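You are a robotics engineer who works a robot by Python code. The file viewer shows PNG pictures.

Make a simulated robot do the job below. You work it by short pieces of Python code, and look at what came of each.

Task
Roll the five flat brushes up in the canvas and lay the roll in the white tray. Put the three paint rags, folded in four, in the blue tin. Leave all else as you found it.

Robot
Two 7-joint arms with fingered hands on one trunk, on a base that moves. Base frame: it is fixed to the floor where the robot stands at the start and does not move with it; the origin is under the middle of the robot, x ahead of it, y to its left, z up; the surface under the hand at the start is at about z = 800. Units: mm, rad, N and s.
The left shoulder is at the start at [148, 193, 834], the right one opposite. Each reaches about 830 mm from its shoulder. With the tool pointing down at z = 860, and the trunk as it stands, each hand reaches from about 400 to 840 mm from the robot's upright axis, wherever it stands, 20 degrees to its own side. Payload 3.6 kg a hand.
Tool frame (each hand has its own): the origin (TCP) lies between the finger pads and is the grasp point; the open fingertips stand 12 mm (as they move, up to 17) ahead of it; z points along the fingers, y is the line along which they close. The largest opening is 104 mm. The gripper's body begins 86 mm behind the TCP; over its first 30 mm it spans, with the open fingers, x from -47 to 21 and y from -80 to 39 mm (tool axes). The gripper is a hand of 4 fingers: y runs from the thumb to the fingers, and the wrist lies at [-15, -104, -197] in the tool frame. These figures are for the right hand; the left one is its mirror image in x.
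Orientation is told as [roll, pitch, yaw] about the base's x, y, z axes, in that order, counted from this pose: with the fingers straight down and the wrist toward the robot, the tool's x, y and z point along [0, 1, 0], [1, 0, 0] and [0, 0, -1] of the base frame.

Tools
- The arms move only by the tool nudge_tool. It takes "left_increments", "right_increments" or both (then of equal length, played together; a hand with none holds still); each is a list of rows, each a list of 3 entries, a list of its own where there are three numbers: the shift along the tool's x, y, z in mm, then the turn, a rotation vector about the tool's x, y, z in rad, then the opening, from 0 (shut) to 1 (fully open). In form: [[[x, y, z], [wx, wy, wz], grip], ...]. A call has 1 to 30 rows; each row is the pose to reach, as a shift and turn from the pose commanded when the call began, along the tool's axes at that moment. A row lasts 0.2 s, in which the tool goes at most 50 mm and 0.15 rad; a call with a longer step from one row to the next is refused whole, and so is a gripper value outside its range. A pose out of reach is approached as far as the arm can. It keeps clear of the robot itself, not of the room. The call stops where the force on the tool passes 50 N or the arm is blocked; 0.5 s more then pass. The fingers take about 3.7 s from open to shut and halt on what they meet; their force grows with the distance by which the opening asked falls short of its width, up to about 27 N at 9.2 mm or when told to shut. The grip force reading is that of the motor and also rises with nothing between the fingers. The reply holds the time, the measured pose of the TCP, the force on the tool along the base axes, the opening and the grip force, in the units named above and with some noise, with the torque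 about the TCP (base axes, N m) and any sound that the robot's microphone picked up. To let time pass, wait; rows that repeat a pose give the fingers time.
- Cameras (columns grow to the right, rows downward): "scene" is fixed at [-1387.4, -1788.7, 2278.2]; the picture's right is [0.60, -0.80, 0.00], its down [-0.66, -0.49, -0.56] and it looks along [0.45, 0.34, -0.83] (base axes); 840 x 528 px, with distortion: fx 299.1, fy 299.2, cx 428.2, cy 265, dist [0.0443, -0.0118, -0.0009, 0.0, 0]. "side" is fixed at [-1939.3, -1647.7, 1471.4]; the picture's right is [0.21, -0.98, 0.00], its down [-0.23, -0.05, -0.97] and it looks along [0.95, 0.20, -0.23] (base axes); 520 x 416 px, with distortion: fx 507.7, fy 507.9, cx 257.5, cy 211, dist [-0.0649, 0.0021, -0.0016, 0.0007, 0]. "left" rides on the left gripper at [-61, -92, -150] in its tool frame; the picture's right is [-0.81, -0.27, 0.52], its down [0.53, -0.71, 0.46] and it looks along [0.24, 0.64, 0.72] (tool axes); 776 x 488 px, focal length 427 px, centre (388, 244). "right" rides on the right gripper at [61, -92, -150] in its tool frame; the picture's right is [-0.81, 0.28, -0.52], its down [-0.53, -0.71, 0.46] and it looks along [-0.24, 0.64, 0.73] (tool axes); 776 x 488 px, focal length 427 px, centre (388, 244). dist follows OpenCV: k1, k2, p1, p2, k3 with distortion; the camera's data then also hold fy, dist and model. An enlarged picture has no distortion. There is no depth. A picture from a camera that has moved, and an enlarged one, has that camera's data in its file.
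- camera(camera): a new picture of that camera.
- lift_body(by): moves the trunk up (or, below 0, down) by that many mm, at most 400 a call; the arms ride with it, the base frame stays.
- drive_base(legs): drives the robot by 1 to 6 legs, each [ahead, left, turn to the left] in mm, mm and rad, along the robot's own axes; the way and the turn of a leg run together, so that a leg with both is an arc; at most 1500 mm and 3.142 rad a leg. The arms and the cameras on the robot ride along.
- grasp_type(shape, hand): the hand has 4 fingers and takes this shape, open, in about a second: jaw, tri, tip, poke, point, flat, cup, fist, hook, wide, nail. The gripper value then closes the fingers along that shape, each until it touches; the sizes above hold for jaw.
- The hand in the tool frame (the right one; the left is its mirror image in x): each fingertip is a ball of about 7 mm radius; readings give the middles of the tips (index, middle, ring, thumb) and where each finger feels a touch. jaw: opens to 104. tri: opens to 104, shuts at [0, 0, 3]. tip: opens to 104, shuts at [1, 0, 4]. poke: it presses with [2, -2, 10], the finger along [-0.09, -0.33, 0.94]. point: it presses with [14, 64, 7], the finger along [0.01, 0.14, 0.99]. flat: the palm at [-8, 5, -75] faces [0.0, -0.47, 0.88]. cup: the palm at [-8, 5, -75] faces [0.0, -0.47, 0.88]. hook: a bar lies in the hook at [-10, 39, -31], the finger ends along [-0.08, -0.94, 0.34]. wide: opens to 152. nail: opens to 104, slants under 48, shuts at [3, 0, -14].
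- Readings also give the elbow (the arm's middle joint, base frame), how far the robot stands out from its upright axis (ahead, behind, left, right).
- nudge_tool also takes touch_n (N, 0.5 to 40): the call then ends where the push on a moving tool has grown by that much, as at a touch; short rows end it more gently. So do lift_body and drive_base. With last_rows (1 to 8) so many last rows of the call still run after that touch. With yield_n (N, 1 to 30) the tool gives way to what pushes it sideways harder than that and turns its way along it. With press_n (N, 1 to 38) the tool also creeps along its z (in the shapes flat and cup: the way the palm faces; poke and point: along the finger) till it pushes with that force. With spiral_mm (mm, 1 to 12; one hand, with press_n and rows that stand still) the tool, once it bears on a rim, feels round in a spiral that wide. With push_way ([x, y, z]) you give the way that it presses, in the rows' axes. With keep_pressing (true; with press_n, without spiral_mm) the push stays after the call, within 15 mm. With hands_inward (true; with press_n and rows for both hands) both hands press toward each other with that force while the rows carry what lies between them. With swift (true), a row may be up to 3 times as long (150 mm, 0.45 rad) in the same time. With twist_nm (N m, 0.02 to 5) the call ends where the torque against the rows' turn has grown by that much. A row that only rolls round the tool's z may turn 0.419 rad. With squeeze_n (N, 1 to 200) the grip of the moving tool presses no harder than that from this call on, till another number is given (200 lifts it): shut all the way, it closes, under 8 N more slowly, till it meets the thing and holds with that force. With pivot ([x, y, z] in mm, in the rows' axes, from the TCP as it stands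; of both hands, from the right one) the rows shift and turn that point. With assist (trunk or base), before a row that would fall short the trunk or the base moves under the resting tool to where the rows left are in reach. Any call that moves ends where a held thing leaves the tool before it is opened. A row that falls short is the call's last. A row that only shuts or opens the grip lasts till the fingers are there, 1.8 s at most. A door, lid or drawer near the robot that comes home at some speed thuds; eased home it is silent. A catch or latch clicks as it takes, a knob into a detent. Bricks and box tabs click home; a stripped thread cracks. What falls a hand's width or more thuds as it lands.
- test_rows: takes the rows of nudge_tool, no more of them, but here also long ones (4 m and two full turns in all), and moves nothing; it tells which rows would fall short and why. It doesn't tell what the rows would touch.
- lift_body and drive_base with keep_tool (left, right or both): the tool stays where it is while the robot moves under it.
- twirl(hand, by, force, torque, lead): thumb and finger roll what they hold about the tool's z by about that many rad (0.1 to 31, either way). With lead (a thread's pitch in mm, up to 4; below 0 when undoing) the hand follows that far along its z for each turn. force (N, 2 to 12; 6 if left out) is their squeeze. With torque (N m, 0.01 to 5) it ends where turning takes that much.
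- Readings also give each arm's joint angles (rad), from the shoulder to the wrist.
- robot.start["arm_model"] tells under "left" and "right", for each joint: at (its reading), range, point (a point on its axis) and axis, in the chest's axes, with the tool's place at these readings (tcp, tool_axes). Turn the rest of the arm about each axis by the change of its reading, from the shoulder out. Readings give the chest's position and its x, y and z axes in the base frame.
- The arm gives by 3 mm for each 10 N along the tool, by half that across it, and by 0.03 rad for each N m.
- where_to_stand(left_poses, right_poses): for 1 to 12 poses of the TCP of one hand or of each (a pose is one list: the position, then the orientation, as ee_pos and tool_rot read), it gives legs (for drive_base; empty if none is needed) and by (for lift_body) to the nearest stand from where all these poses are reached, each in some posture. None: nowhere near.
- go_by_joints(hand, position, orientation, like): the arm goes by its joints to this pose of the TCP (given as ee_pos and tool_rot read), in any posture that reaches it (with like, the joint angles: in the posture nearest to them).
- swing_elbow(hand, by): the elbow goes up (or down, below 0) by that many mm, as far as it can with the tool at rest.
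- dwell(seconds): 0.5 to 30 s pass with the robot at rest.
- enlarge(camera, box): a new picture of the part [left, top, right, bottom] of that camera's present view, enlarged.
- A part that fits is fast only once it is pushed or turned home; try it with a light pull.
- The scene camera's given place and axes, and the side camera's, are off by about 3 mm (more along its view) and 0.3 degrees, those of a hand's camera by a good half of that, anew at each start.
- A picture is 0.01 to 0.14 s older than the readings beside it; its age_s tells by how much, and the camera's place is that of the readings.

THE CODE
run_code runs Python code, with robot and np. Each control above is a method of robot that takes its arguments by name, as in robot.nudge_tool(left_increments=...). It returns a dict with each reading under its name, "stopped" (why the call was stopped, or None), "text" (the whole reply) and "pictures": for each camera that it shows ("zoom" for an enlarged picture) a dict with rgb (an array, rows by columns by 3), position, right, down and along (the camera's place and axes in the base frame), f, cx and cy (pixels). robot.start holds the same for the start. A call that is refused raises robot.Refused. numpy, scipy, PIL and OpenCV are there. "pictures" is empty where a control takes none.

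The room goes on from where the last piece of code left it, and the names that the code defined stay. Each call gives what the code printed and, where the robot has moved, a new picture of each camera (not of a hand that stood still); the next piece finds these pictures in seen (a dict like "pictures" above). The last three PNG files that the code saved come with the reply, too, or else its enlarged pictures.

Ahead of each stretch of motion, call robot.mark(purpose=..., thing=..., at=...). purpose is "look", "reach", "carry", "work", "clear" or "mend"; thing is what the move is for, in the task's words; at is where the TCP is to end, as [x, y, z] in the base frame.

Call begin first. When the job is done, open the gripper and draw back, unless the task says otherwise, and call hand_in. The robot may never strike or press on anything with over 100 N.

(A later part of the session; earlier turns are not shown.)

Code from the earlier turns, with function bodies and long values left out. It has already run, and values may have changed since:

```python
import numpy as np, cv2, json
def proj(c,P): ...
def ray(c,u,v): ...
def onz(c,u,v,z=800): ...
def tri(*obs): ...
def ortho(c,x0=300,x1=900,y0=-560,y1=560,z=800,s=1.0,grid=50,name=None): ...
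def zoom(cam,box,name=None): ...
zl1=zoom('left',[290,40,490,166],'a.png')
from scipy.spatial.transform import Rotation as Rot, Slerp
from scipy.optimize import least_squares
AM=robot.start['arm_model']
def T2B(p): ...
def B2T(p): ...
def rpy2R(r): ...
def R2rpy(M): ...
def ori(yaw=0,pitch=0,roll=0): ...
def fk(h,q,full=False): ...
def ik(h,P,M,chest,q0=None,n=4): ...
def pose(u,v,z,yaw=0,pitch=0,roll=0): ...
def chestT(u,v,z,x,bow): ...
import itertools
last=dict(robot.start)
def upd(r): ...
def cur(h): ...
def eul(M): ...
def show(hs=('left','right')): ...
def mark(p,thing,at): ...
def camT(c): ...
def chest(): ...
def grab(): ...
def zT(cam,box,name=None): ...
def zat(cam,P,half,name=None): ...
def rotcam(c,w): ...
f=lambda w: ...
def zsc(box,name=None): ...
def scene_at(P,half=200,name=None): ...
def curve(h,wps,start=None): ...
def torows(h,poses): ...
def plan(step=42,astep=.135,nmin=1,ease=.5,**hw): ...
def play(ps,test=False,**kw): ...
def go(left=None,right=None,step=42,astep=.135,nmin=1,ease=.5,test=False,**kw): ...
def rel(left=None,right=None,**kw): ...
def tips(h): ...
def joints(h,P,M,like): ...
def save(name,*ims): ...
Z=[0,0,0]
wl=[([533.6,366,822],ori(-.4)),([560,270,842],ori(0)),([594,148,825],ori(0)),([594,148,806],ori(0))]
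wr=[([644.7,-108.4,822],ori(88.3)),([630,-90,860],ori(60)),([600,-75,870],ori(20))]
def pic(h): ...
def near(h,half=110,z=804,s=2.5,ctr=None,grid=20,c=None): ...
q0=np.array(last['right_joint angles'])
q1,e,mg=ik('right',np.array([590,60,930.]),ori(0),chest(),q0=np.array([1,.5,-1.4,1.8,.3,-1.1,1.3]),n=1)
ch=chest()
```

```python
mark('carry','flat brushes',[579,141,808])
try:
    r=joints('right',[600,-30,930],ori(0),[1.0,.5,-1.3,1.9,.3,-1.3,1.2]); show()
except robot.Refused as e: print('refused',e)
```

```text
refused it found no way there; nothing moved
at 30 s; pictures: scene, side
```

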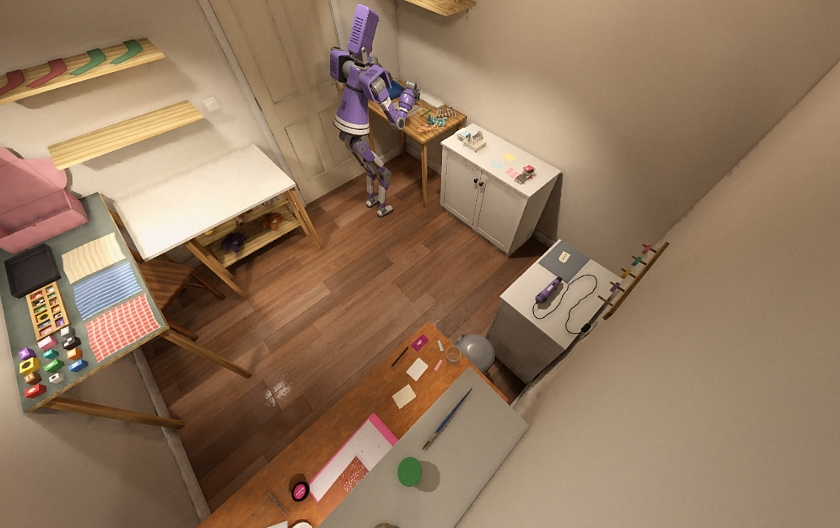

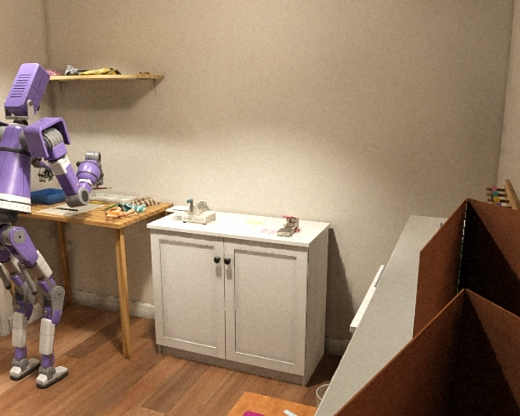

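```python
def ikel(h,P,M,ch,q0,el=None,w=.3,fix=None):
    cp,cR=ch; Pc=cR.T@(P-cp); Mc=cR.T@M; rg=np.array(AM[h]['range'])
    def f(q):
        p,m,pts=fk(h,q,True); r=np.r_[p-Pc,300*Rot.from_matrix(m@Mc.T).as_rotvec(),.01*(q-q0)]
        if el is not None: r=np.r_[r,w*((cR@pts[3]+cp)[2]-el)]
        if fix is not None: r=np.r_[r,100*(q[fix[0]]-fix[1])]
        return r
    r=least_squares(f,np.clip(q0,rg[:,0]+1e-3,rg[:,1]-1e-3),bounds=(rg[:,0],rg[:,1]),max_nfev=80)
    return r.x,np.linalg.norm(r.fun[:6]),cR@fk(h,r.x,True)[2][3]+cp
P,M=cur('right'); q=q0.copy()
for el in range(980,1400,50):
    q,e,E=ikel('right',P,M,ch,q,el,.05); print(el,q.round(2).tolist(),round(e,1),E)
def jpath(h,qa,qb):
    ps=np.array([ch[1]@fk(h,qa+(qb-qa)*t)[0]+ch[0] for t in np.linspace(0,1,21)])
    a,b=ps[0],ps[-1]; t=np.clip((ps-a)@(b-a)/max((b-a)@(b-a),1),0,1)
    return np.linalg.norm(ps-a-np.outer(t,b-a),axis=1).max(), ps[:,2].min(),ps.min(0),ps.max(0)
```

```text
980 [0.64, 0.12, -0.22, 2.04, -2.8, 1.65, 3.0] 0.0 [ 307.  -210.5  959.4]
1030 [0.64, 0.12, -0.22, 2.04, -2.8, 1.65, 3.0] 0.1 [ 307.1 -210.6  959.4]
1080 [0.64, 0.12, -0.22, 2.04, -2.8, 1.65, 3.0] 0.1 [ 307.1 -210.6  959.4]
1130 [0.64, 0.12, -0.22, 2.04, -2.8, 1.65, 3.0] 0.2 [ 307.2 -210.6  959.5]
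1180 [0.64, 0.12, -0.22, 2.04, -2.8, 1.65, 3.0] 0.3 [ 307.3 -210.6  959.5]
1230 [0.64, 0.12, -0.22, 2.04, -2.8, 1.65, 3.0] 0.3 [ 307.3 -210.6  959.5]
1280 [0.64, 0.12, -0.22, 2.04, -2.8, 1.65, 3.0] 0.4 [ 307.4 -210.7  959.6]
1330 [0.64, 0.12, -0.22, 2.04, -2.8, 1.65, 3.0] 0.5 [ 307.5 -210.7  959.6]
1380 [0.64, 0.12, -0.22, 2.04, -2.8, 1.65, 3.0] 0.5 [ 307.6 -210.7  959.6]
at 30 s; pictures: none, as the robot has not moved
```

```python
res=[]
for u,v,z,yw,pt in itertools.product((560,660),(-200,-80,30),(930,1030,1100),(0,30,60),(0,-30)):
    for el in (1050,1200,1300):
        q,e,E=ikel('right',np.array([u,v,z],float),ori(yw,pt),ch,np.array([1.0,.7,-1.2,1.8,.3,-1.1,.8]),el,.05)
        if e<1 and q[5]<0:
            d=jpath('right',q0,q); res.append((d[0],d[1],u,v,z,yw,pt,el,q))
res.sort(key=lambda x:x[0])
for x in res[:12]: print(np.round(x[:8]),x[8].round(2).tolist())
```

```text
[  67.  929.  560. -200. 1030.   30.  -30. 1300.] [0.1, 1.79, -0.3, 2.42, -0.53, -0.37, 1.99]
[ 129.  929.  560. -200.  930.   30.  -30. 1200.] [0.97, 1.46, -1.36, 2.22, -0.76, -0.36, 1.92]
[ 140.  929.  560. -200. 1100.   60.  -30. 1300.] [0.24, 1.75, -0.12, 2.11, 2.86, -0.5, -1.43]
[ 159.  929.  660. -200.  930.   30.  -30. 1200.] [1.6, 1.23, -1.88, 1.92, -0.72, -0.27, 2.08]
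[ 159.  929.  560. -200. 1100.   30.  -30. 1300.] [0.77, 1.78, -0.66, 2.48, 0.4, -0.3, 1.21]
[ 178.  929.  660.   30.  930.   60.  -30. 1200.] [1.78, 0.66, -2.05, 1.71, -1.24, -0.15, 2.64]
[ 179.  929.  560. -200.  930.    0.  -30. 1050.] [0.09, 0.92, -0.4, 2.4, -0.35, -0.96, 1.16]
[ 185.  929.  560. -200.  930.   30.  -30. 1050.] [-0.07, 0.85, 0.04, 2.22, 0.93, -0.47, -0.16]
[ 188.  929.  560. -200. 1030.   60.  -30. 1200.] [0.32, 1.44, -0.23, 2.06, 2.39, -0.56, -1.2]
[ 188.  929.  560. -200.  930.   30.  -30. 1300.] [2.08, 1.38, -2.57, 2.22, -0.95, -0.5, 2.22]
[ 194.  929.  660. -200. 1100.   60.  -30. 1050.] [0.88, 0.64, 0.06, 1.73, 1.57, -1.43, -0.7]
[ 200.  929.  660.  -80. 1100.   60.  -30. 1050.] [0.96, 0.6, -0.26, 1.9, 1.39, -1.2, -0.43]
at 30 s; pictures: none, as the robot has not moved
```

```python
res=[]
for u,v,z,yw,pt in itertools.product((560,620),(-180,-100,-20,40),(900,950),(0,15,30),(-20,-35)):
    for el in (1150,1250):
        q,e,E=ikel('right',np.array([u,v,z],float),ori(yw,pt),ch,np.array([1.0,1.2,-1.3,2.0,-.5,-.6,1.8]),el,.05)
        if e<1 and q[5]<-.35:
            d=jpath('right',q0,q)
            if d[0]<185: res.append((d[0],d[1],u,v,z,yw,pt,el,q))
res.sort(key=lambda x:x[0]-.25*x[3])
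for x in res[:6]: print(np.round(x[:8]),x[8].round(2).tolist())
x=res[0]
try:
    r=joints('right',list(x[2:5]),ori(x[5],x[6]),x[8]); show(['right'])
    if not r['stopped'] and last['right_joint angles'][5]<-.2:
        go(right=[([580,60,880],ori(0,-5)),([580,141,835],ori(0))]); show(['right'])
        save('a.png',near('right',z=807),near('right',z=cur('right')[0][2]+12))
except robot.Refused as e: print('refused',e)
```

```text
[  92.  900.  560. -180.  900.   30.  -35. 1150.] [0.54, 1.31, -1.01, 2.14, -1.06, -0.39, 2.06]
[ 120.  900.  620. -180.  900.   30.  -35. 1150.] [1.02, 1.23, -1.39, 1.98, -1.01, -0.35, 2.13]
[ 170.  929.  560. -180.  950.   15.  -35. 1150.] [0.5, 1.31, -0.93, 2.39, -0.59, -0.78, 1.65]
[ 172.  900.  560. -180.  900.   30.  -20. 1150.] [0.62, 1.29, -0.91, 2.21, 0.15, -0.44, 0.98]
refused it found no way there; nothing moved
at 30 s; pictures: scene, side
```

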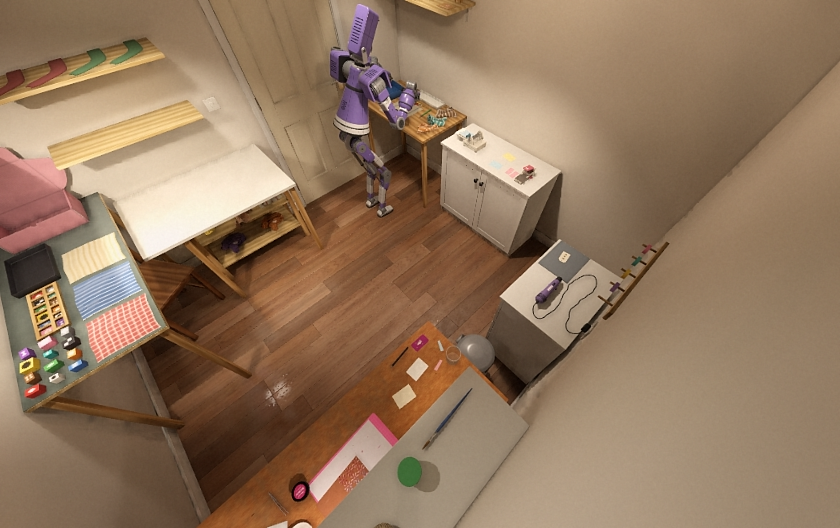

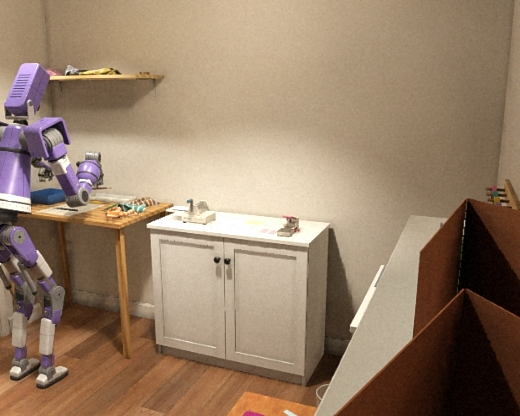

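```python
def t_rows(h,wps):
    return go(**{h:wps},test=True)
cands={'a':[([600,-120,930],ori(45,-35)),([600,-120,910],ori(20,-45)),([580,20,880],ori(0,-15)),([580,141,835],ori(0))],
'b':[([620,-100,930],ori(40,-50)),([620,-80,910],ori(0,-60)),([580,40,880],ori(0,-15)),([580,141,835],ori(0))],
'c':[([620,-60,930],ori(70,-20)),([620,-60,920],ori(50,-50)),([600,0,900],ori(10,-40)),([580,141,835],ori(0))],
'd':[([580,141,835],ori(0))]}
for k,w in cands.items(): print(k); t_rows('right',w)
```

```text
a
25 rows: right hand would fall short: row 15, 16, 17, 18, 19, 20, 21, 22, 23, 24, 25 (row 15: the arm would meet the robot's body; short by 24.0 mm and 0.14 rad; another posture of the arm reaches the last pose; with assist the robot looks for a place from which the rows are in reach)
right fingertips at the last pose, as now bent (base frame): [[605.0, 37.0, 848.0], [591.0, 28.0, 892.0], [586.0, 11.0, 899.0], [582.0, 41.0, 850.0]]
b
35 rows: right hand would fall short: row 16 (row 16: the arm would meet the robot's body; short by 5.0 mm and 0.087 rad; another posture of the arm reaches the last pose; with assist the robot looks for a place from which the rows are in reach)
right fingertips at the last pose, as now bent (base frame): [[605.0, 37.0, 848.0], [591.0, 28.0, 892.0], [586.0, 11.0, 899.0], [582.0, 41.0, 850.0]]
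c
32 rows: right hand would fall short: row 19, 20, 21, 22, 23, 24, 25, 26, 27, 28, 29, 30 (row 19: the arm would meet the robot's body; short by 3.0 mm and 0.035 rad; another posture of the arm reaches the last pose; with assist the robot looks for a place from which the rows are in reach)
right fingertips at the last pose, as now bent (base frame): [[605.0, 37.0, 848.0], [591.0, 28.0, 892.0], [586.0, 11.0, 899.0], [582.0, 41.0, 850.0]]
d
8 rows: right hand would fall short: row 1, 2, 3, 4, 5, 6, 7, 8 (row 1: joint 5, 7 at its end (1 is at the shoulder); short by 6.0 mm and 0.017 rad; another posture of the arm reaches the last pose; with assist the robot looks for a place from which the rows are in reach)
right fingertips at the last pose, as now bent (base frame): [[605.0, 37.0, 848.0], [591.0, 28.0, 892.0], [586.0, 11.0, 899.0], [582.0, 41.0, 850.0]]
at 30 s; pictures: scene, side
```

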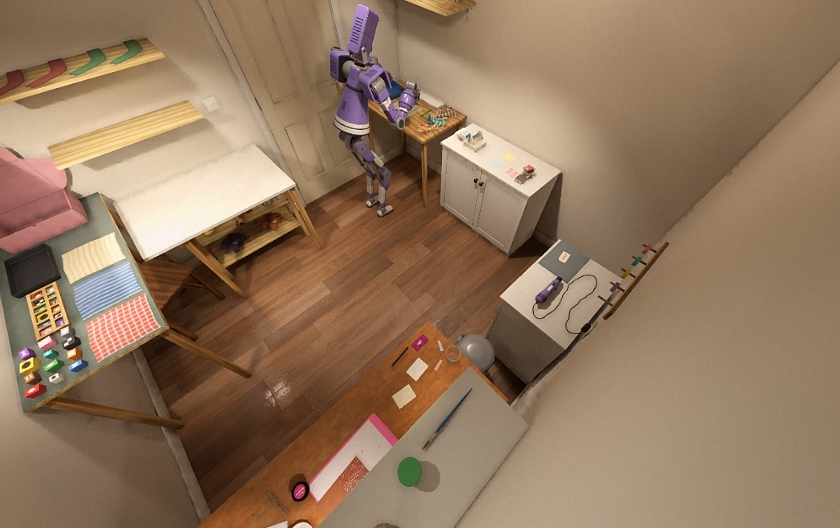

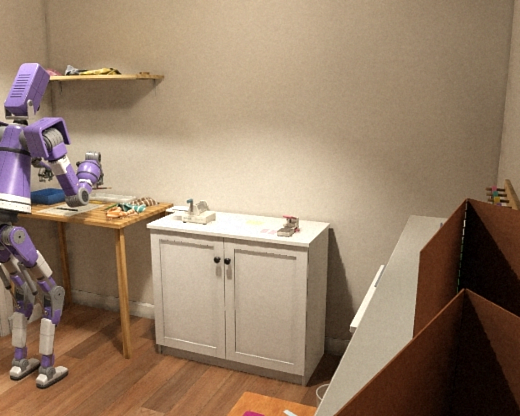

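```python
cands={'b2':[([650,-120,930],ori(38,-48)),([670,-110,915],ori(0,-58)),([620,10,880],ori(0,-15)),([580,141,835],ori(0))],
'b3':[([640,-130,930],ori(30,-50)),([650,-130,915],ori(0,-55)),([610,0,880],ori(0,-15)),([580,141,835],ori(0))],
'b4':[([640,-130,925],ori(35,-45)),([650,-140,900],ori(10,-50)),([610,0,880],ori(0,-15)),([580,141,835],ori(0))],
'b5':[([680,-100,925],ori(35,-50)),([690,-100,910],ori(5,-60)),([630,20,880],ori(0,-15)),([580,141,835],ori(0))]}
for k,w in cands.items(): print(k); t_rows('right',w)
```

```text
b2
34 rows: right hand would fall short: row 16, 17, 18, 19, 20, 21, 22, 23, 24, 25, 26, 27, 28, 29, 30 (row 16: the arm would meet the robot's body; short by 3.0 mm and 0.07 rad; another posture of the arm reaches the last pose; with assist the robot looks for a place from which the rows are in reach)
right fingertips at the last pose, as now bent (base frame): [[605.0, 37.0, 848.0], [591.0, 28.0, 892.0], [586.0, 11.0, 899.0], [582.0, 41.0, 850.0]]
b3
31 rows: right hand would fall short: row 16, 17, 18, 19, 20, 21, 22, 23, 24, 25, 26, 27, 28, 29, 30 (row 16: the arm would meet the robot's body; short by 8.0 mm and 0.14 rad; another posture of the arm reaches the last pose; with assist the robot looks for a place from which the rows are in reach)
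right fingertips at the last pose, as now bent (base frame): [[605.0, 37.0, 848.0], [591.0, 28.0, 892.0], [586.0, 11.0, 899.0], [582.0, 41.0, 850.0]]
b4
27 rows: right hand would fall short: row 15, 16, 17, 18, 19, 20, 21, 22, 23, 24, 25, 26, 27 (row 15: the arm would meet the robot's body; short by 8.0 mm and 0.052 rad; another posture of the arm reaches the last pose; with assist the robot looks for a place from which the rows are in reach)
right fingertips at the last pose, as now bent (base frame): [[605.0, 37.0, 848.0], [591.0, 28.0, 892.0], [586.0, 11.0, 899.0], [582.0, 41.0, 850.0]]
b5
32 rows: right hand would fall short: row 15, 17 (row 15: the arm would meet the robot's body; short by 2.0 mm and 0.07 rad; another posture of the arm reaches the last pose; with assist the robot looks for a place from which the rows are in reach)
right fingertips at the last pose, as now bent (base frame): [[605.0, 37.0, 848.0], [591.0, 28.0, 892.0], [586.0, 11.0, 899.0], [582.0, 41.0, 850.0]]
at 30 s; pictures: scene, side
```

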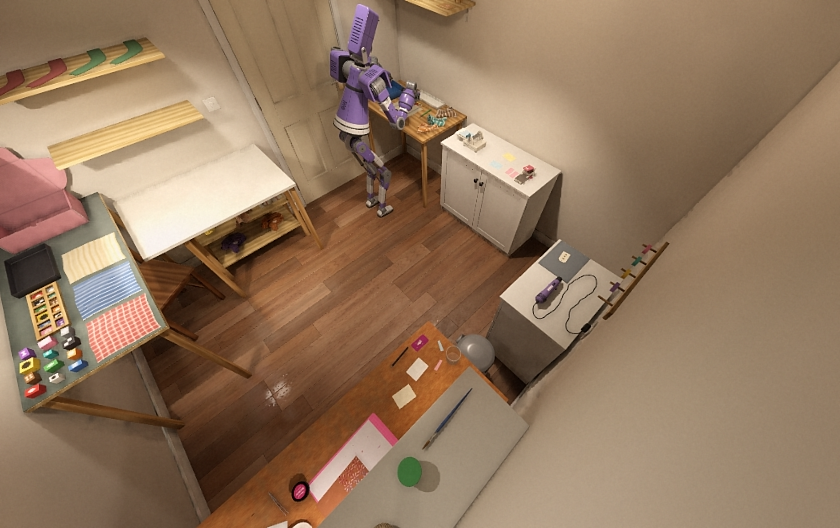

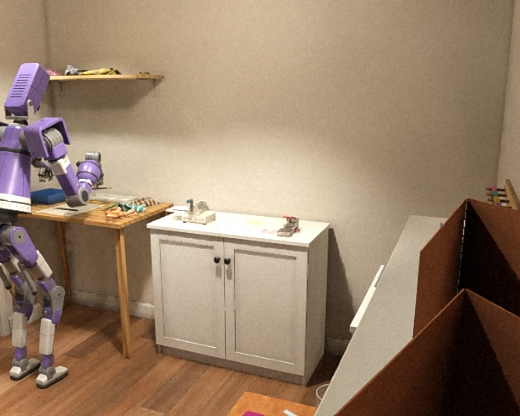

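```python
mark('mend','flat brushes',[620,-60,915])
go(right=[([625,-90,925],ori(42,-35))]); show(['right'])
q0=np.array(last['right_joint angles'])
res=[]
for u,v,z,yw,pt in itertools.product((600,),(-80,0,60),(900,),(0,15,30),(-15,-30)):
    for el in (1080,1150,1220):
        q,e,E=ikel('right',np.array([u,v,z],float),ori(yw,pt),ch,np.array([1.0,1.2,-1.3,2.0,-.5,-.6,1.8]),el,.05)
        if e<1 and q[5]<-.5:
            d=jpath('right',q0,q)
            if d[0]<185: res.append((d[0],d[1],u,v,z,yw,pt,el,q))
res.sort(key=lambda x:x[0]-.25*x[3])
for x in res[:6]: print(np.round(x[:8]),x[8].round(2).tolist())
```

```text
right P [625.1 -89.9 924.4] ypr [ 42.1 -35.1  -0. ] F [ 1.7 -1.  -0.1] w 7.1 ff 5.2 elb [ 210.1 -255.5  946. ] q [0.31, 0.25, 0.01, 1.99, -2.09, 0.93, 2.38]
right_touch: [[2.1, 4.4, -12.8], -, -, [3.8, -7.6, -14.5]] | right joints allow a turn about the tool's z of: [0.349, -4.538]
[ 179.  900.  600.  -80.  900.   30.  -30. 1080.] [0.81, 0.98, -1.13, 2.13, -0.23, -0.58, 1.2]
at 32 s; pictures: scene, right, side
```

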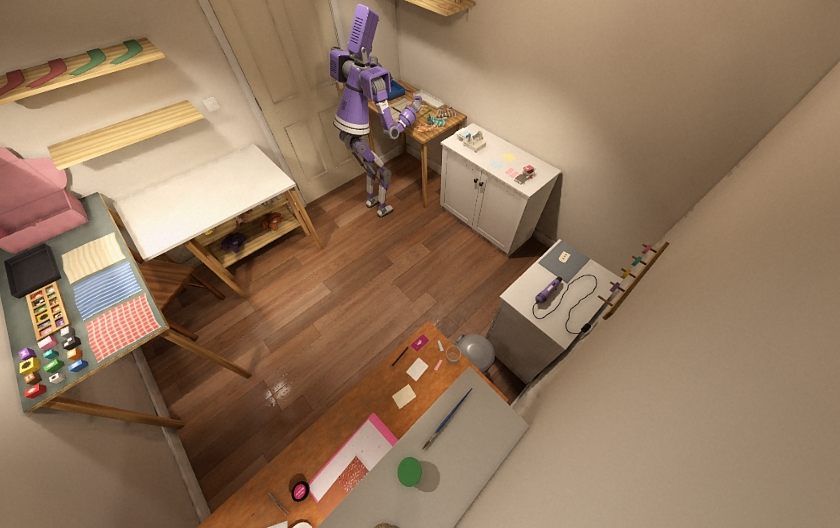

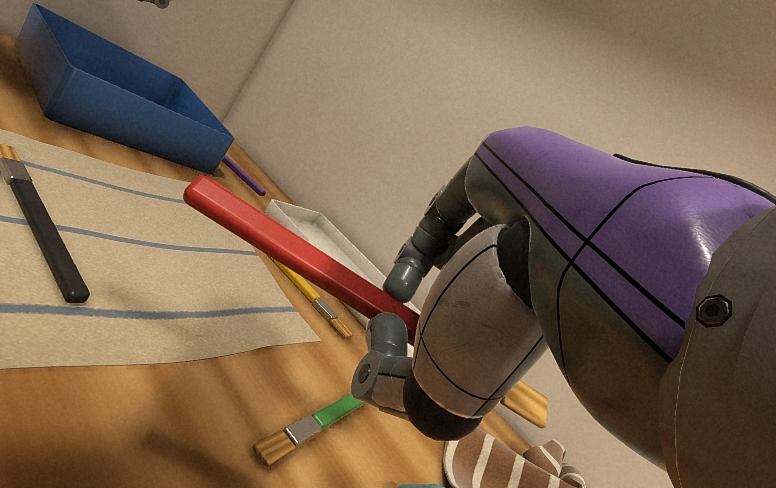

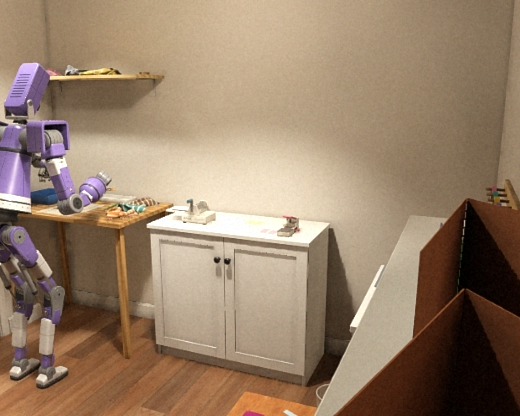

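```python
opts=[]
for (P,yw,pt) in (([600,-80,900],30,-30),([610,-80,910],35,-35),([620,-90,920],40,-35)):
    for el in (1120,1180,1240):
        q,e,E=ikel('right',np.array(P,float),ori(yw,pt),ch,np.array([1.0,1.2,-1.3,2.0,-.5,-.5,1.8]),el,.05)
        d=jpath('right',q0,q); print(P,yw,pt,el,q.round(2).tolist(),round(d[0]),round(d[1]))
        if q[5]<-.25: opts.append((d[0],P,yw,pt,q))
opts.sort(key=lambda x:x[0])
for d,P,yw,pt,q in opts:
    try:
        r=joints('right',P,ori(yw,pt),q); print('went',P,yw,pt); show(['right']); break
    except robot.Refused as e: print('refused',e)
```

```text
[600, -80, 900] 30 -30 1120 [1.15, 1.03, -1.53, 2.13, -0.41, -0.64, 1.53] 217 900
[600, -80, 900] 30 -30 1180 [1.65, 0.95, -2.13, 2.13, -0.57, -0.79, 1.94] 287 900
[600, -80, 900] 30 -30 1240 [1.97, 0.74, -2.57, 2.13, -0.64, -0.97, 2.28] 357 900
[610, -80, 910] 35 -35 1120 [1.1, 1.05, -1.47, 2.07, -0.6, -0.47, 1.67] 192 910
[610, -80, 910] 35 -35 1180 [1.63, 0.99, -2.11, 2.07, -0.8, -0.67, 2.09] 260 910
[610, -80, 910] 35 -35 1240 [1.96, 0.79, -2.57, 2.07, -0.85, -0.9, 2.39] 332 910
[620, -90, 920] 40 -35 1120 [1.03, 1.08, -1.31, 2.02, -0.47, -0.27, 1.52] 169 920
[620, -90, 920] 40 -35 1180 [1.58, 1.06, -1.98, 2.02, -0.91, -0.46, 2.15] 229 920
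[620, -90, 920] 40 -35 1240 [1.99, 0.87, -2.53, 2.02, -1.01, -0.72, 2.48] 308 920
refused it found no way there; nothing moved
refused it found no way there; nothing moved
refused it found no way there; nothing moved
refused it found no way there; nothing moved
refused it found no way there; nothing moved
refused it found no way there; nothing moved
refused it found no way there; nothing moved
refused it found no way there; nothing moved
refused it found no way there; nothing moved
at 32 s; pictures: scene, side
```

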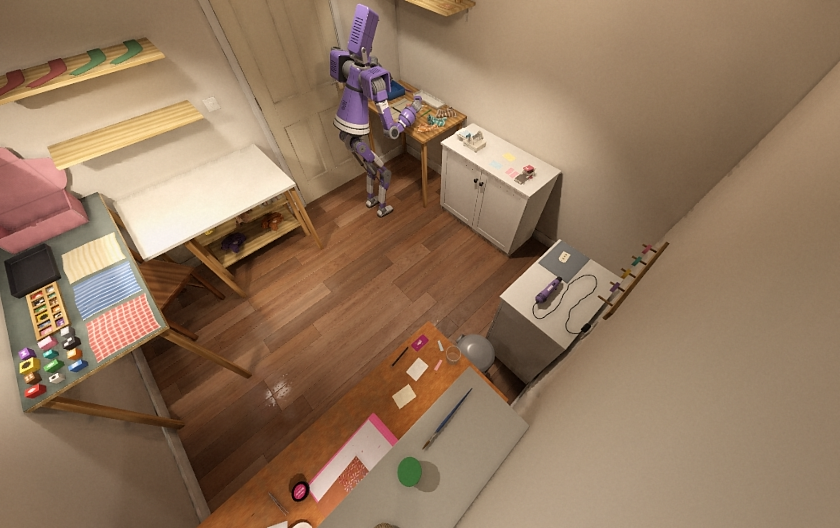

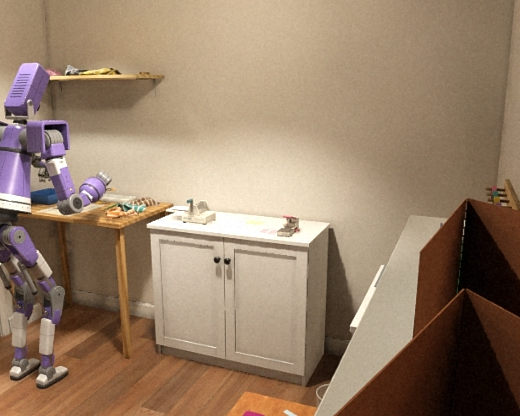

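```python
for yw,pt in ((42,-35),(42,-42),(42,-48),(35,-45),(50,-40)):
    q=q0.copy(); print(yw,pt)
    for el in range(950,1260,40):
        q,e,E=ikel('right',np.array([625,-90,924.]),ori(yw,pt),ch,q,el,.05); print('   ',el,q.round(2).tolist(),round(e,1),E)
```

```text
42 -35
    950 [0.31, 0.31, -0.04, 1.99, -2.09, 0.87, 2.43] 0.0 [ 210.7 -272.1  950. ]
    990 [0.37, 0.62, -0.3, 1.99, -2.09, 0.58, 2.68] 0.0 [ 225.8 -352.6  990. ]
    1030 [0.49, 0.82, -0.53, 1.99, -2.2, 0.38, 2.96] 0.0 [ 247.7 -396.2 1030. ]
    1070 [0.51, 0.84, -0.56, 1.99, -2.22, 0.35, 3.0] 0.2 [ 251.  -400.8 1035.5]
    1110 [0.51, 0.84, -0.57, 1.99, -2.22, 0.35, 3.0] 0.4 [ 251.2 -401.1 1036. ]
    1150 [0.51, 0.84, -0.57, 1.99, -2.22, 0.35, 3.0] 0.6 [ 251.5 -401.5 1036.4]
    1190 [0.51, 0.84, -0.57, 1.99, -2.22, 0.35, 3.0] 0.8 [ 251.7 -401.9 1036.9]
    1230 [0.52, 0.85, -0.57, 1.99, -2.22, 0.35, 3.0] 1.0 [ 252.  -402.2 1037.3]
42 -42
    950 [0.27, 0.31, -0.03, 1.95, -1.89, 0.74, 2.24] 0.0 [ 196.3 -274.1  950. ]
    990 [0.32, 0.63, -0.3, 1.95, -1.83, 0.42, 2.41] 0.0 [ 213.2 -354.7  990. ]
    1030 [0.45, 0.83, -0.55, 1.95, -1.92, 0.19, 2.65] 0.0 [ 238.1 -398.6 1030. ]
    1070 [0.53, 0.91, -0.69, 1.95, -2.2, 0.09, 3.0] 0.1 [ 251.7 -413.3 1049.6]
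    1110 [0.54, 0.91, -0.69, 1.95, -2.2, 0.09, 3.0] 0.3 [ 252.  -413.7 1050.1]
    1150 [0.54, 0.91, -0.7, 1.95, -2.2, 0.09, 3.0] 0.6 [ 252.3 -414.  1050.6]
    1190 [0.54, 0.91, -0.7, 1.95, -2.2, 0.09, 3.0] 0.8 [ 252.7 -414.3 1051.1]
    1230 [0.54, 0.91, -0.7, 1.95, -2.19, 0.08, 3.0] 1.0 [ 253.  -414.7 1051.6]
42 -48
    950 [0.24, 0.31, -0.03, 1.9, -1.67, 0.66, 2.01] 0.0 [ 187.6 -274.3  950. ]
    990 [0.3, 0.63, -0.32, 1.9, -1.42, 0.32, 1.99] 0.0 [ 206.5 -355.4  990. ]
    1030 [0.43, 0.83, -0.59, 1.9, -0.67, 0.1, 1.39] 0.0 [ 234.2 -399.4 1030. ]
    1070 [0.65, 0.98, -0.92, 1.9, 1.17, 0.18, -0.32] 0.0 [ 266.2 -425.2 1070. ]
    1110 [0.98, 1.06, -1.35, 1.9, 1.48, 0.38, -0.5] 0.0 [ 301.5 -437.3 1110. ]
    1150 [1.38, 1.05, -1.85, 1.9, 1.62, 0.58, -0.51] 0.0 [ 339.8 -436.3 1150. ]
    1190 [1.72, 0.95, -2.3, 1.9, 1.74, 0.8, -0.47] 0.0 [ 381.7 -420.3 1190. ]
    1230 [1.88, 0.83, -2.57, 1.9, 1.82, 0.98, -0.43] 0.0 [ 412.7 -397.7 1217.1]
35 -45
    950 [0.2, 0.31, -0.08, 1.99, -1.98, 0.55, 2.31] 0.0 [ 176.4 -273.3  950. ]
    990 [0.28, 0.63, -0.35, 1.99, -2.21, 0.24, 2.77] 0.0 [ 200.9 -355.8  990. ]
    1030 [0.31, 0.7, -0.42, 1.99, -2.39, 0.18, 3.0] 0.1 [ 209.1 -370.3 1001. ]
    1070 [0.31, 0.7, -0.43, 1.99, -2.39, 0.18, 3.0] 0.2 [ 209.2 -370.6 1001.2]
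    1110 [0.31, 0.7, -0.43, 1.99, -2.39, 0.18, 3.0] 0.4 [ 209.3 -370.9 1001.4]
    1150 [0.31, 0.7, -0.43, 1.99, -2.39, 0.18, 3.0] 0.5 [ 209.5 -371.1 1001.6]
    1190 [0.31, 0.7, -0.43, 1.99, -2.39, 0.18, 3.0] 0.7 [ 209.6 -371.4 1001.8]
    1230 [0.31, 0.7, -0.43, 1.99, -2.39, 0.18, 3.0] 0.8 [ 209.7 -371.6 1002.1]
50 -40
    950 [0.35, 0.29, 0.02, 1.87, -1.8, 0.95, 2.14] 0.0 [ 220.3 -269.5  950. ]
    990 [0.39, 0.61, -0.26, 1.87, -1.62, 0.61, 2.2] 0.0 [ 230.3 -351.6  990. ]
    1030 [0.5, 0.81, -0.51, 1.87, -1.44, 0.38, 2.18] 0.0 [ 249.9 -395.6 1030. ]
    1070 [0.68, 0.96, -0.8, 1.87, -1.1, 0.18, 1.97] 0.0 [ 273.8 -422.7 1070. ]
    1110 [0.95, 1.06, -1.18, 1.87, 0.38, 0.1, 0.6] 0.0 [ 300.8 -437.6 1110. ]
    1150 [1.31, 1.09, -1.64, 1.87, 1.26, 0.24, -0.16] 0.0 [ 330.6 -441.5 1150. ]
    1190 [1.67, 1.03, -2.1, 1.87, 1.5, 0.44, -0.27] 0.0 [ 363.2 -433.9 1190. ]
    1230 [1.94, 0.9, -2.48, 1.87, 1.64, 0.65, -0.28] 0.0 [ 399.5 -411.8 1230. ]
at 32 s; pictures: none, as the robot has not moved
```

```python
go(right=[([625,-90,924],ori(47,-41.5))])
upd(robot.swing_elbow(hand='right',by=170)); show(['right'])
w=[([610,-50,905],ori(18,-32)),([585,70,870],ori(0,-8)),([580,141,835],ori(0))]
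t_rows('right',w)
```

```text
right P [625.7 -90.1 924.1] ypr [ 46.6 -41.5   0.3] F [ 2.  -1.7  0.1] w 7.1 ff 5.3 elb [ 278.1 -428.1 1082. ] q [0.73, 1.0, -0.92, 1.89, -0.4, 0.05, 1.3]
right_touch: [[2.0, 3.9, -11.3], -, -, [2.7, -8.3, -13.8]] | right hand out of reach, approached as far as the arm can: row 1
15 rows: every row is in reach
right fingertips at the last pose, as now bent (base frame): [[604.0, 36.0, 848.0], [590.0, 28.0, 892.0], [585.0, 12.0, 899.0], [581.0, 41.0, 850.0]]
at 35 s; pictures: scene, right, side
```

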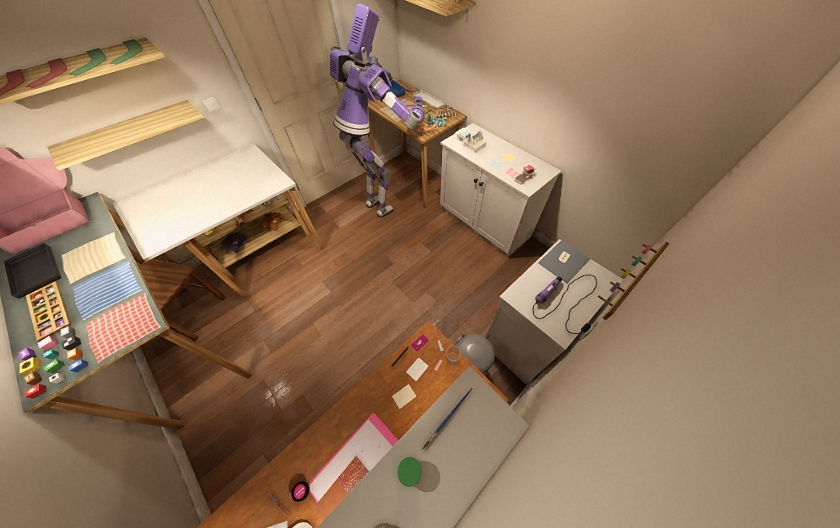

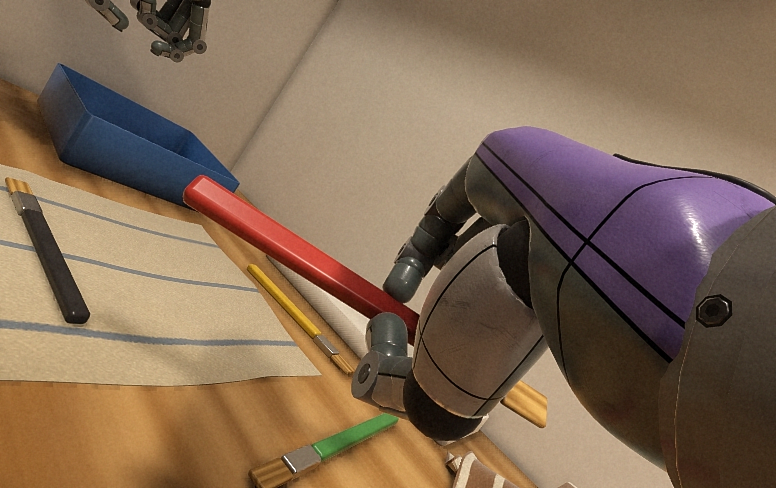

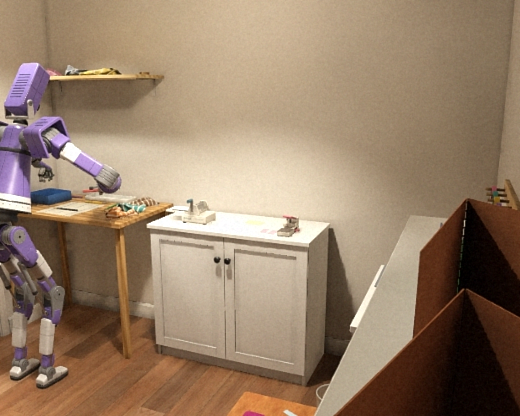

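```python
mark('carry','flat brushes',[579,141,808])
go(right=[([610,-50,905],ori(18,-32)),([585,70,865],ori(0,-8)),([580,141,822],ori(0))]); show(['right'])
print(tips('right')[[0,3]])
save('a.png',near('right',z=807,half=120),near('right',z=cur('right')[0][2]+12,half=120))
```

```text
right P [578.8 141.4 821.7] ypr [-0.1  0.1 -0.3] F [-0.4  0.  -0.1] w 6.9 ff 4.8 elb [ 361.3 -136.5  990. ] q [0.89, -0.05, -1.16, 1.51, -0.11, -1.52, 1.17]
right_touch: [[1.4, 4.5, -11.2], -, -, [1.6, -7.9, -14.2]] | right joints allow a turn about the tool's z of: [0.698, -2.443]
[[588.7 145.1 834.3]
 [565.9 143.5 836.6]]
at 38 s; pictures: scene, right, side, a.png
```

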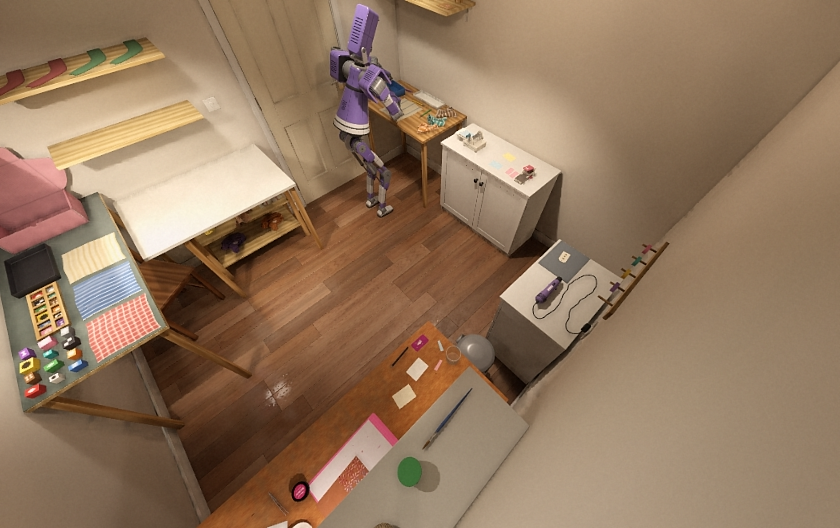

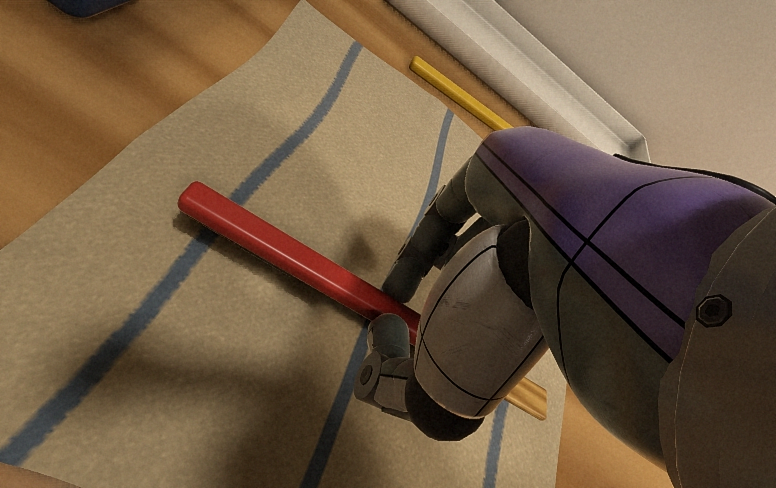

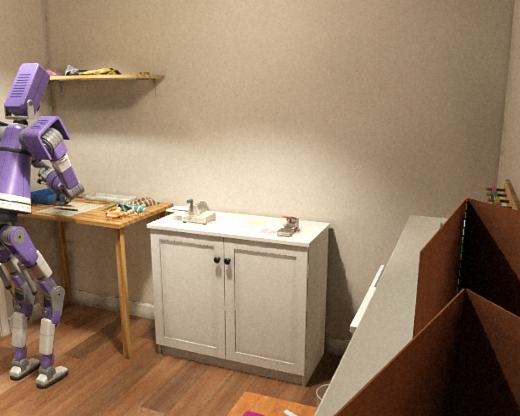

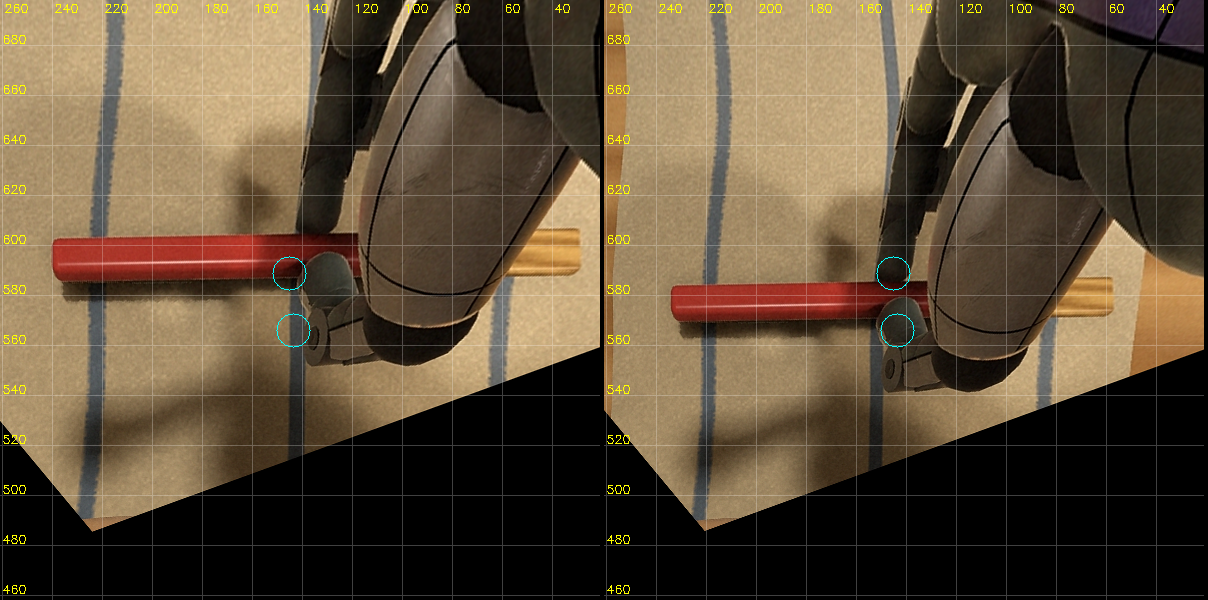

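```python
go(right=[([580,141,805.5],ori(-.7))],step=8); show(['right'])
mark('clear','flat brushes',[620,60,880])
rel(right=[(Z,.22)])
go(right=[([580,141,835],ori(0)),([610,60,880],ori(10),.24)]); show(['right'])
save('a.png',near('right',z=807,half=120,ctr=[580,144]))
ch=chest(); ch2=(ch[0]+[90,0,0],ch[1])
for h,P,yw,q in [('right',[739,-63,795],93,[1.2,.8,-1.2,1.2,1.6,-1,-1]),('right',[564,141,805],0,[1,.2,-1.3,1.8,0,-1.4,1.2]),('left',[886,378,795],8.6,[1.4,.6,-1.2,1,.8,-.8,.5]),('left',[814,93,795],5,[1.4,.6,-1.2,1,.8,-.8,.5]),('left',[570,148,805],0,[1.3,.8,-1.6,1.9,.3,-1.1,1.5])]:
    q,e,mg=ik(h,np.array(P,float),ori(yw),ch2,q0=np.array(q),n=1); print(h,P,q.round(2).tolist(),round(e,1),round(mg,2),ch2[1]@fk(h,q,True)[2][3]+ch2[0])
```

```text
right P [580.1 140.1 805.7] ypr [-0.5 -0.3  0.1] F [0.1 0.3 0.1] w 6.9 ff 4.9 elb [ 366.5 -142.7  993. ] q [0.91, -0.03, -1.22, 1.47, -0.09, -1.47, 1.24]
right_touch: [[2.5, 4.2, -11.4], -, -, [1.9, -7.6, -14.2]] | right joints allow a turn about the tool's z of: [0.698, -2.443]
right P [610.1  60.6 879.3] ypr [9.7 0.  0.2] F [0. 0. 0.] w 23.9 ff 0.0 elb [ 390.1 -227.9 1013. ] q [1.0, 0.24, -1.08, 1.8, 0.18, -1.51, 0.96]
right joints allow a turn about the tool's z of: [1.222, -2.793]
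right [739, -63, 795] [1.18, 0.44, -1.07, 1.08, 1.56, -1.13, -1.29] 0.0 0.85 [ 507.3 -289.3 1063.9]
right [564, 141, 805] [0.55, -0.04, -1.17, 1.74, -0.42, -1.6, 1.12] 0.0 0.36 [ 356.2 -138.9  948. ]
left [886, 378, 795] [1.25, 0.54, -0.92, 0.63, 0.89, -0.64, 0.22] 0.0 0.6 [ 510.1  347.6 1091.1]
left [814, 93, 795] [1.15, 0.37, -1.2, 1.31, 0.31, -1.09, 1.12] 0.0 0.77 [ 504.1  295.3 1049.8]
left [570, 148, 805] [0.57, 0.85, -1.09, 2.25, -0.04, -1.33, 1.27] 0.0 0.26 [ 343.1  423.5 1032.4]
at 42 s; pictures: scene, right, side, a.png
```

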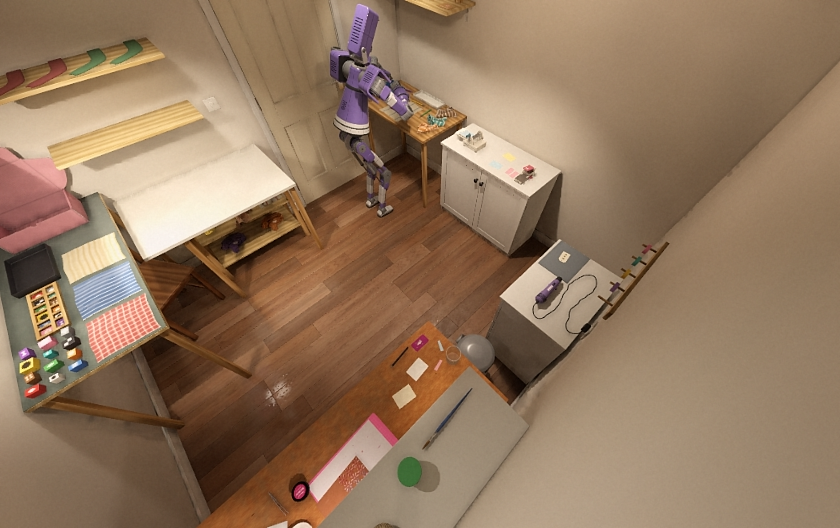

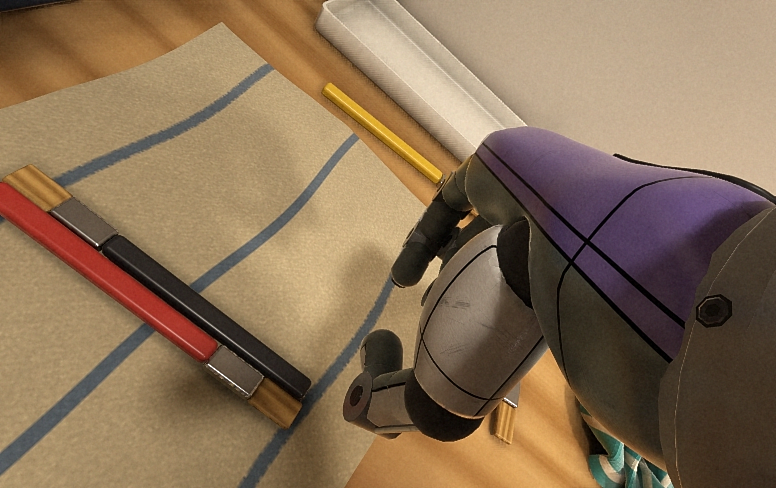

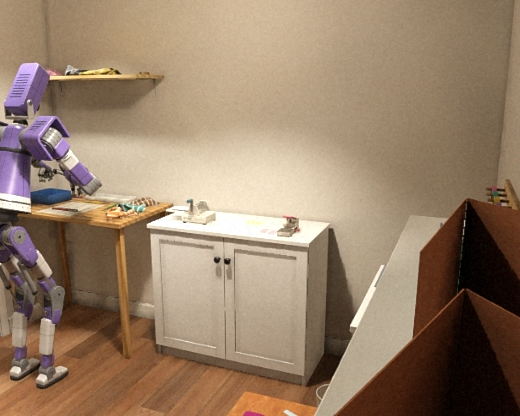

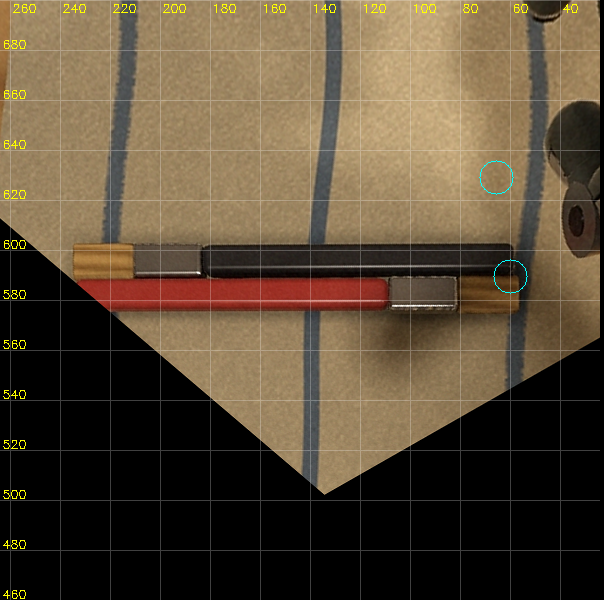

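```python
mark('reach','flat brushes',[739,-63,830])
upd(robot.drive_base(legs=[[105,0,0]])); show(); print(chest()[0],last['robot x, y, heading'])
ch=chest()
c=pic('left'); 
wl=[([850,350,935],ori(6,3)),([886,381,900],ori(8.6,5))]
wr=[([720,0,885],ori(45)),([741,-62,850],ori(88)),([741,-62,822],ori(93.1))]
go(wl,wr,test=True)
go(right=wr+[([741,-62,860],ori(88)),([680,40,860],ori(30)),([568,141,820],ori(0))],test=True)
```

```text
left P [754.  329.5 939.1] ypr [-0.1  0.1  0. ] F [ 0.2 -0.3  0. ] w 24.6 ff 0.1 elb [ 412.3  493.8 1211. ] q [1.6, 1.25, -1.56, 1.9, 0.87, -0.86, 0.91]
right P [714.7  60.3 879. ] ypr [10.1  0.1  0.2] F [0.2 0.  0. ] w 23.9 ff 0.1 elb [ 494.  -229.3 1013. ] q [1.0, 0.24, -1.08, 1.81, 0.18, -1.5, 0.96]
[ 276.    13.6 1255.9] [245.4, -34.0, -0.174]
16 rows: every row is in reach
left fingertips at the last pose, as now bent (base frame): [[961.0, 213.0, 913.0], [940.0, 225.0, 948.0], [939.0, 242.0, 957.0], [921.0, 214.0, 918.0]]
right fingertips at the last pose, as now bent (base frame): [[718.0, -173.0, 835.0], [725.0, -198.0, 869.0], [741.0, -204.0, 877.0], [712.0, -214.0, 837.0]]
34 rows: every row is in reach
right fingertips at the last pose, as now bent (base frame): [[603.0, 35.0, 833.0], [578.0, 30.0, 867.0], [572.0, 14.0, 875.0], [563.0, 44.0, 835.0]]
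at 43 s; pictures: scene, right, left, side
```

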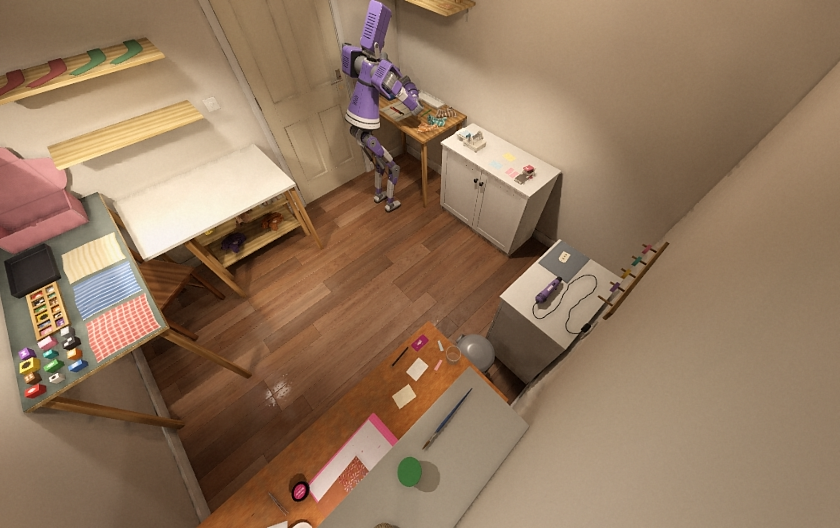

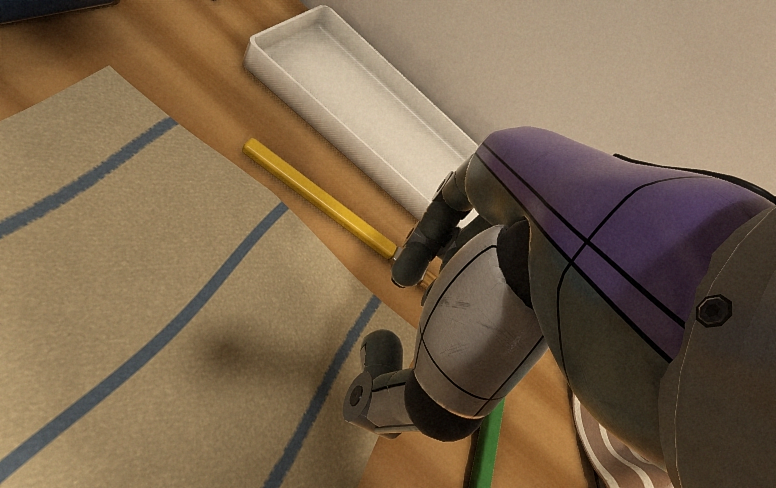

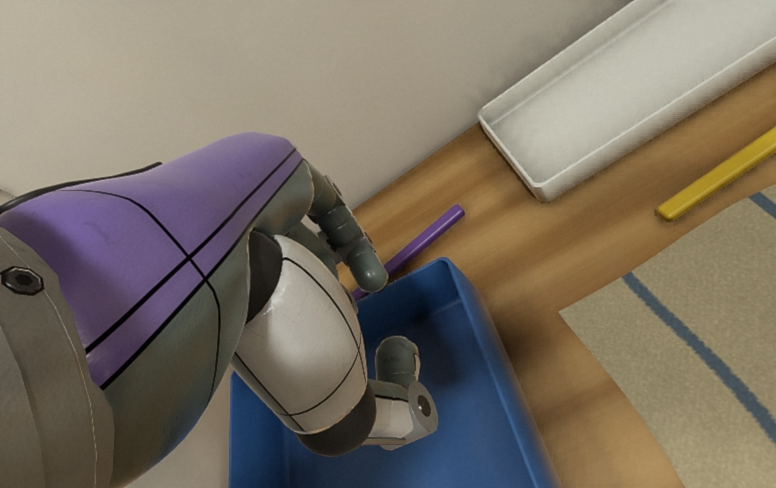

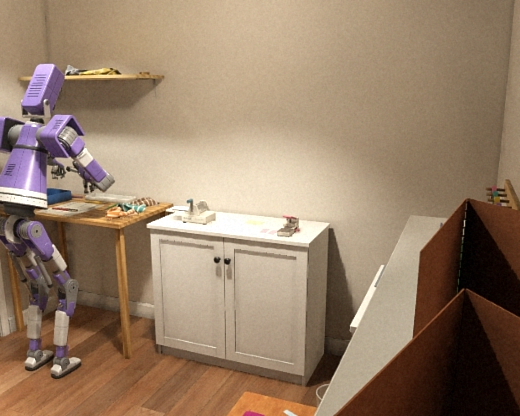

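```python
cL=pic('left')
print('tin far right rim',tri((cL,444,258),(camT(zl1),358,259)),'purple',onz(cL,461,210,805),onz(cL,390,268,805),onz(cL,358,295,805))
print('tin far wall rim',onz(cL,360,300,868))
wl=[([850,350,935],ori(6,3)),([886,380,885],ori(8.6,5))]
go(wl,wr); show()
save('a.png',near('left',half=120),near('right',half=120))
print(tips('left')[[0,3]],tips('right')[[0,3]])
```

```text
tin far right rim (array([828.4, 312.6, 858.2]), [np.float64(0.28380590736573363), np.float64(0.2838059073657852)]) purple [899.9 291.6 805. ] [888.4 370.2 805. ] [882.2 407.6 805. ]
tin far wall rim [828.8 376.4 868. ]
left P [886.2 380.3 885.3] ypr [ 8.4  4.6 -0. ] F [0.  0.  0.1] w 24.6 ff 0.0 elb [ 520.2  408.7 1174. ] q [1.59, 0.79, -1.53, 0.99, 1.22, -0.76, 0.49]
right P [741.1 -61.3 822.2] ypr [93.1 -0.3 -0.1] F [ 0.  -0.1  0.1] w 23.9 ff 0.1 elb [ 517.1 -311.5 1073. ] q [1.2, 0.52, -1.1, 1.25, 1.57, -1.13, -1.18]
left joints allow a turn about the tool's z of: [0.524, -1.222] | right joints allow a turn about the tool's z of: [4.189, -1.047]
[[907.3 379.8 897.9]
 [867.9 375.4 902.2]] [[738.4 -41.9 835.4]
 [739.5 -82.2 837.5]]
at 47 s; pictures: scene, right, left, side, a.png
```

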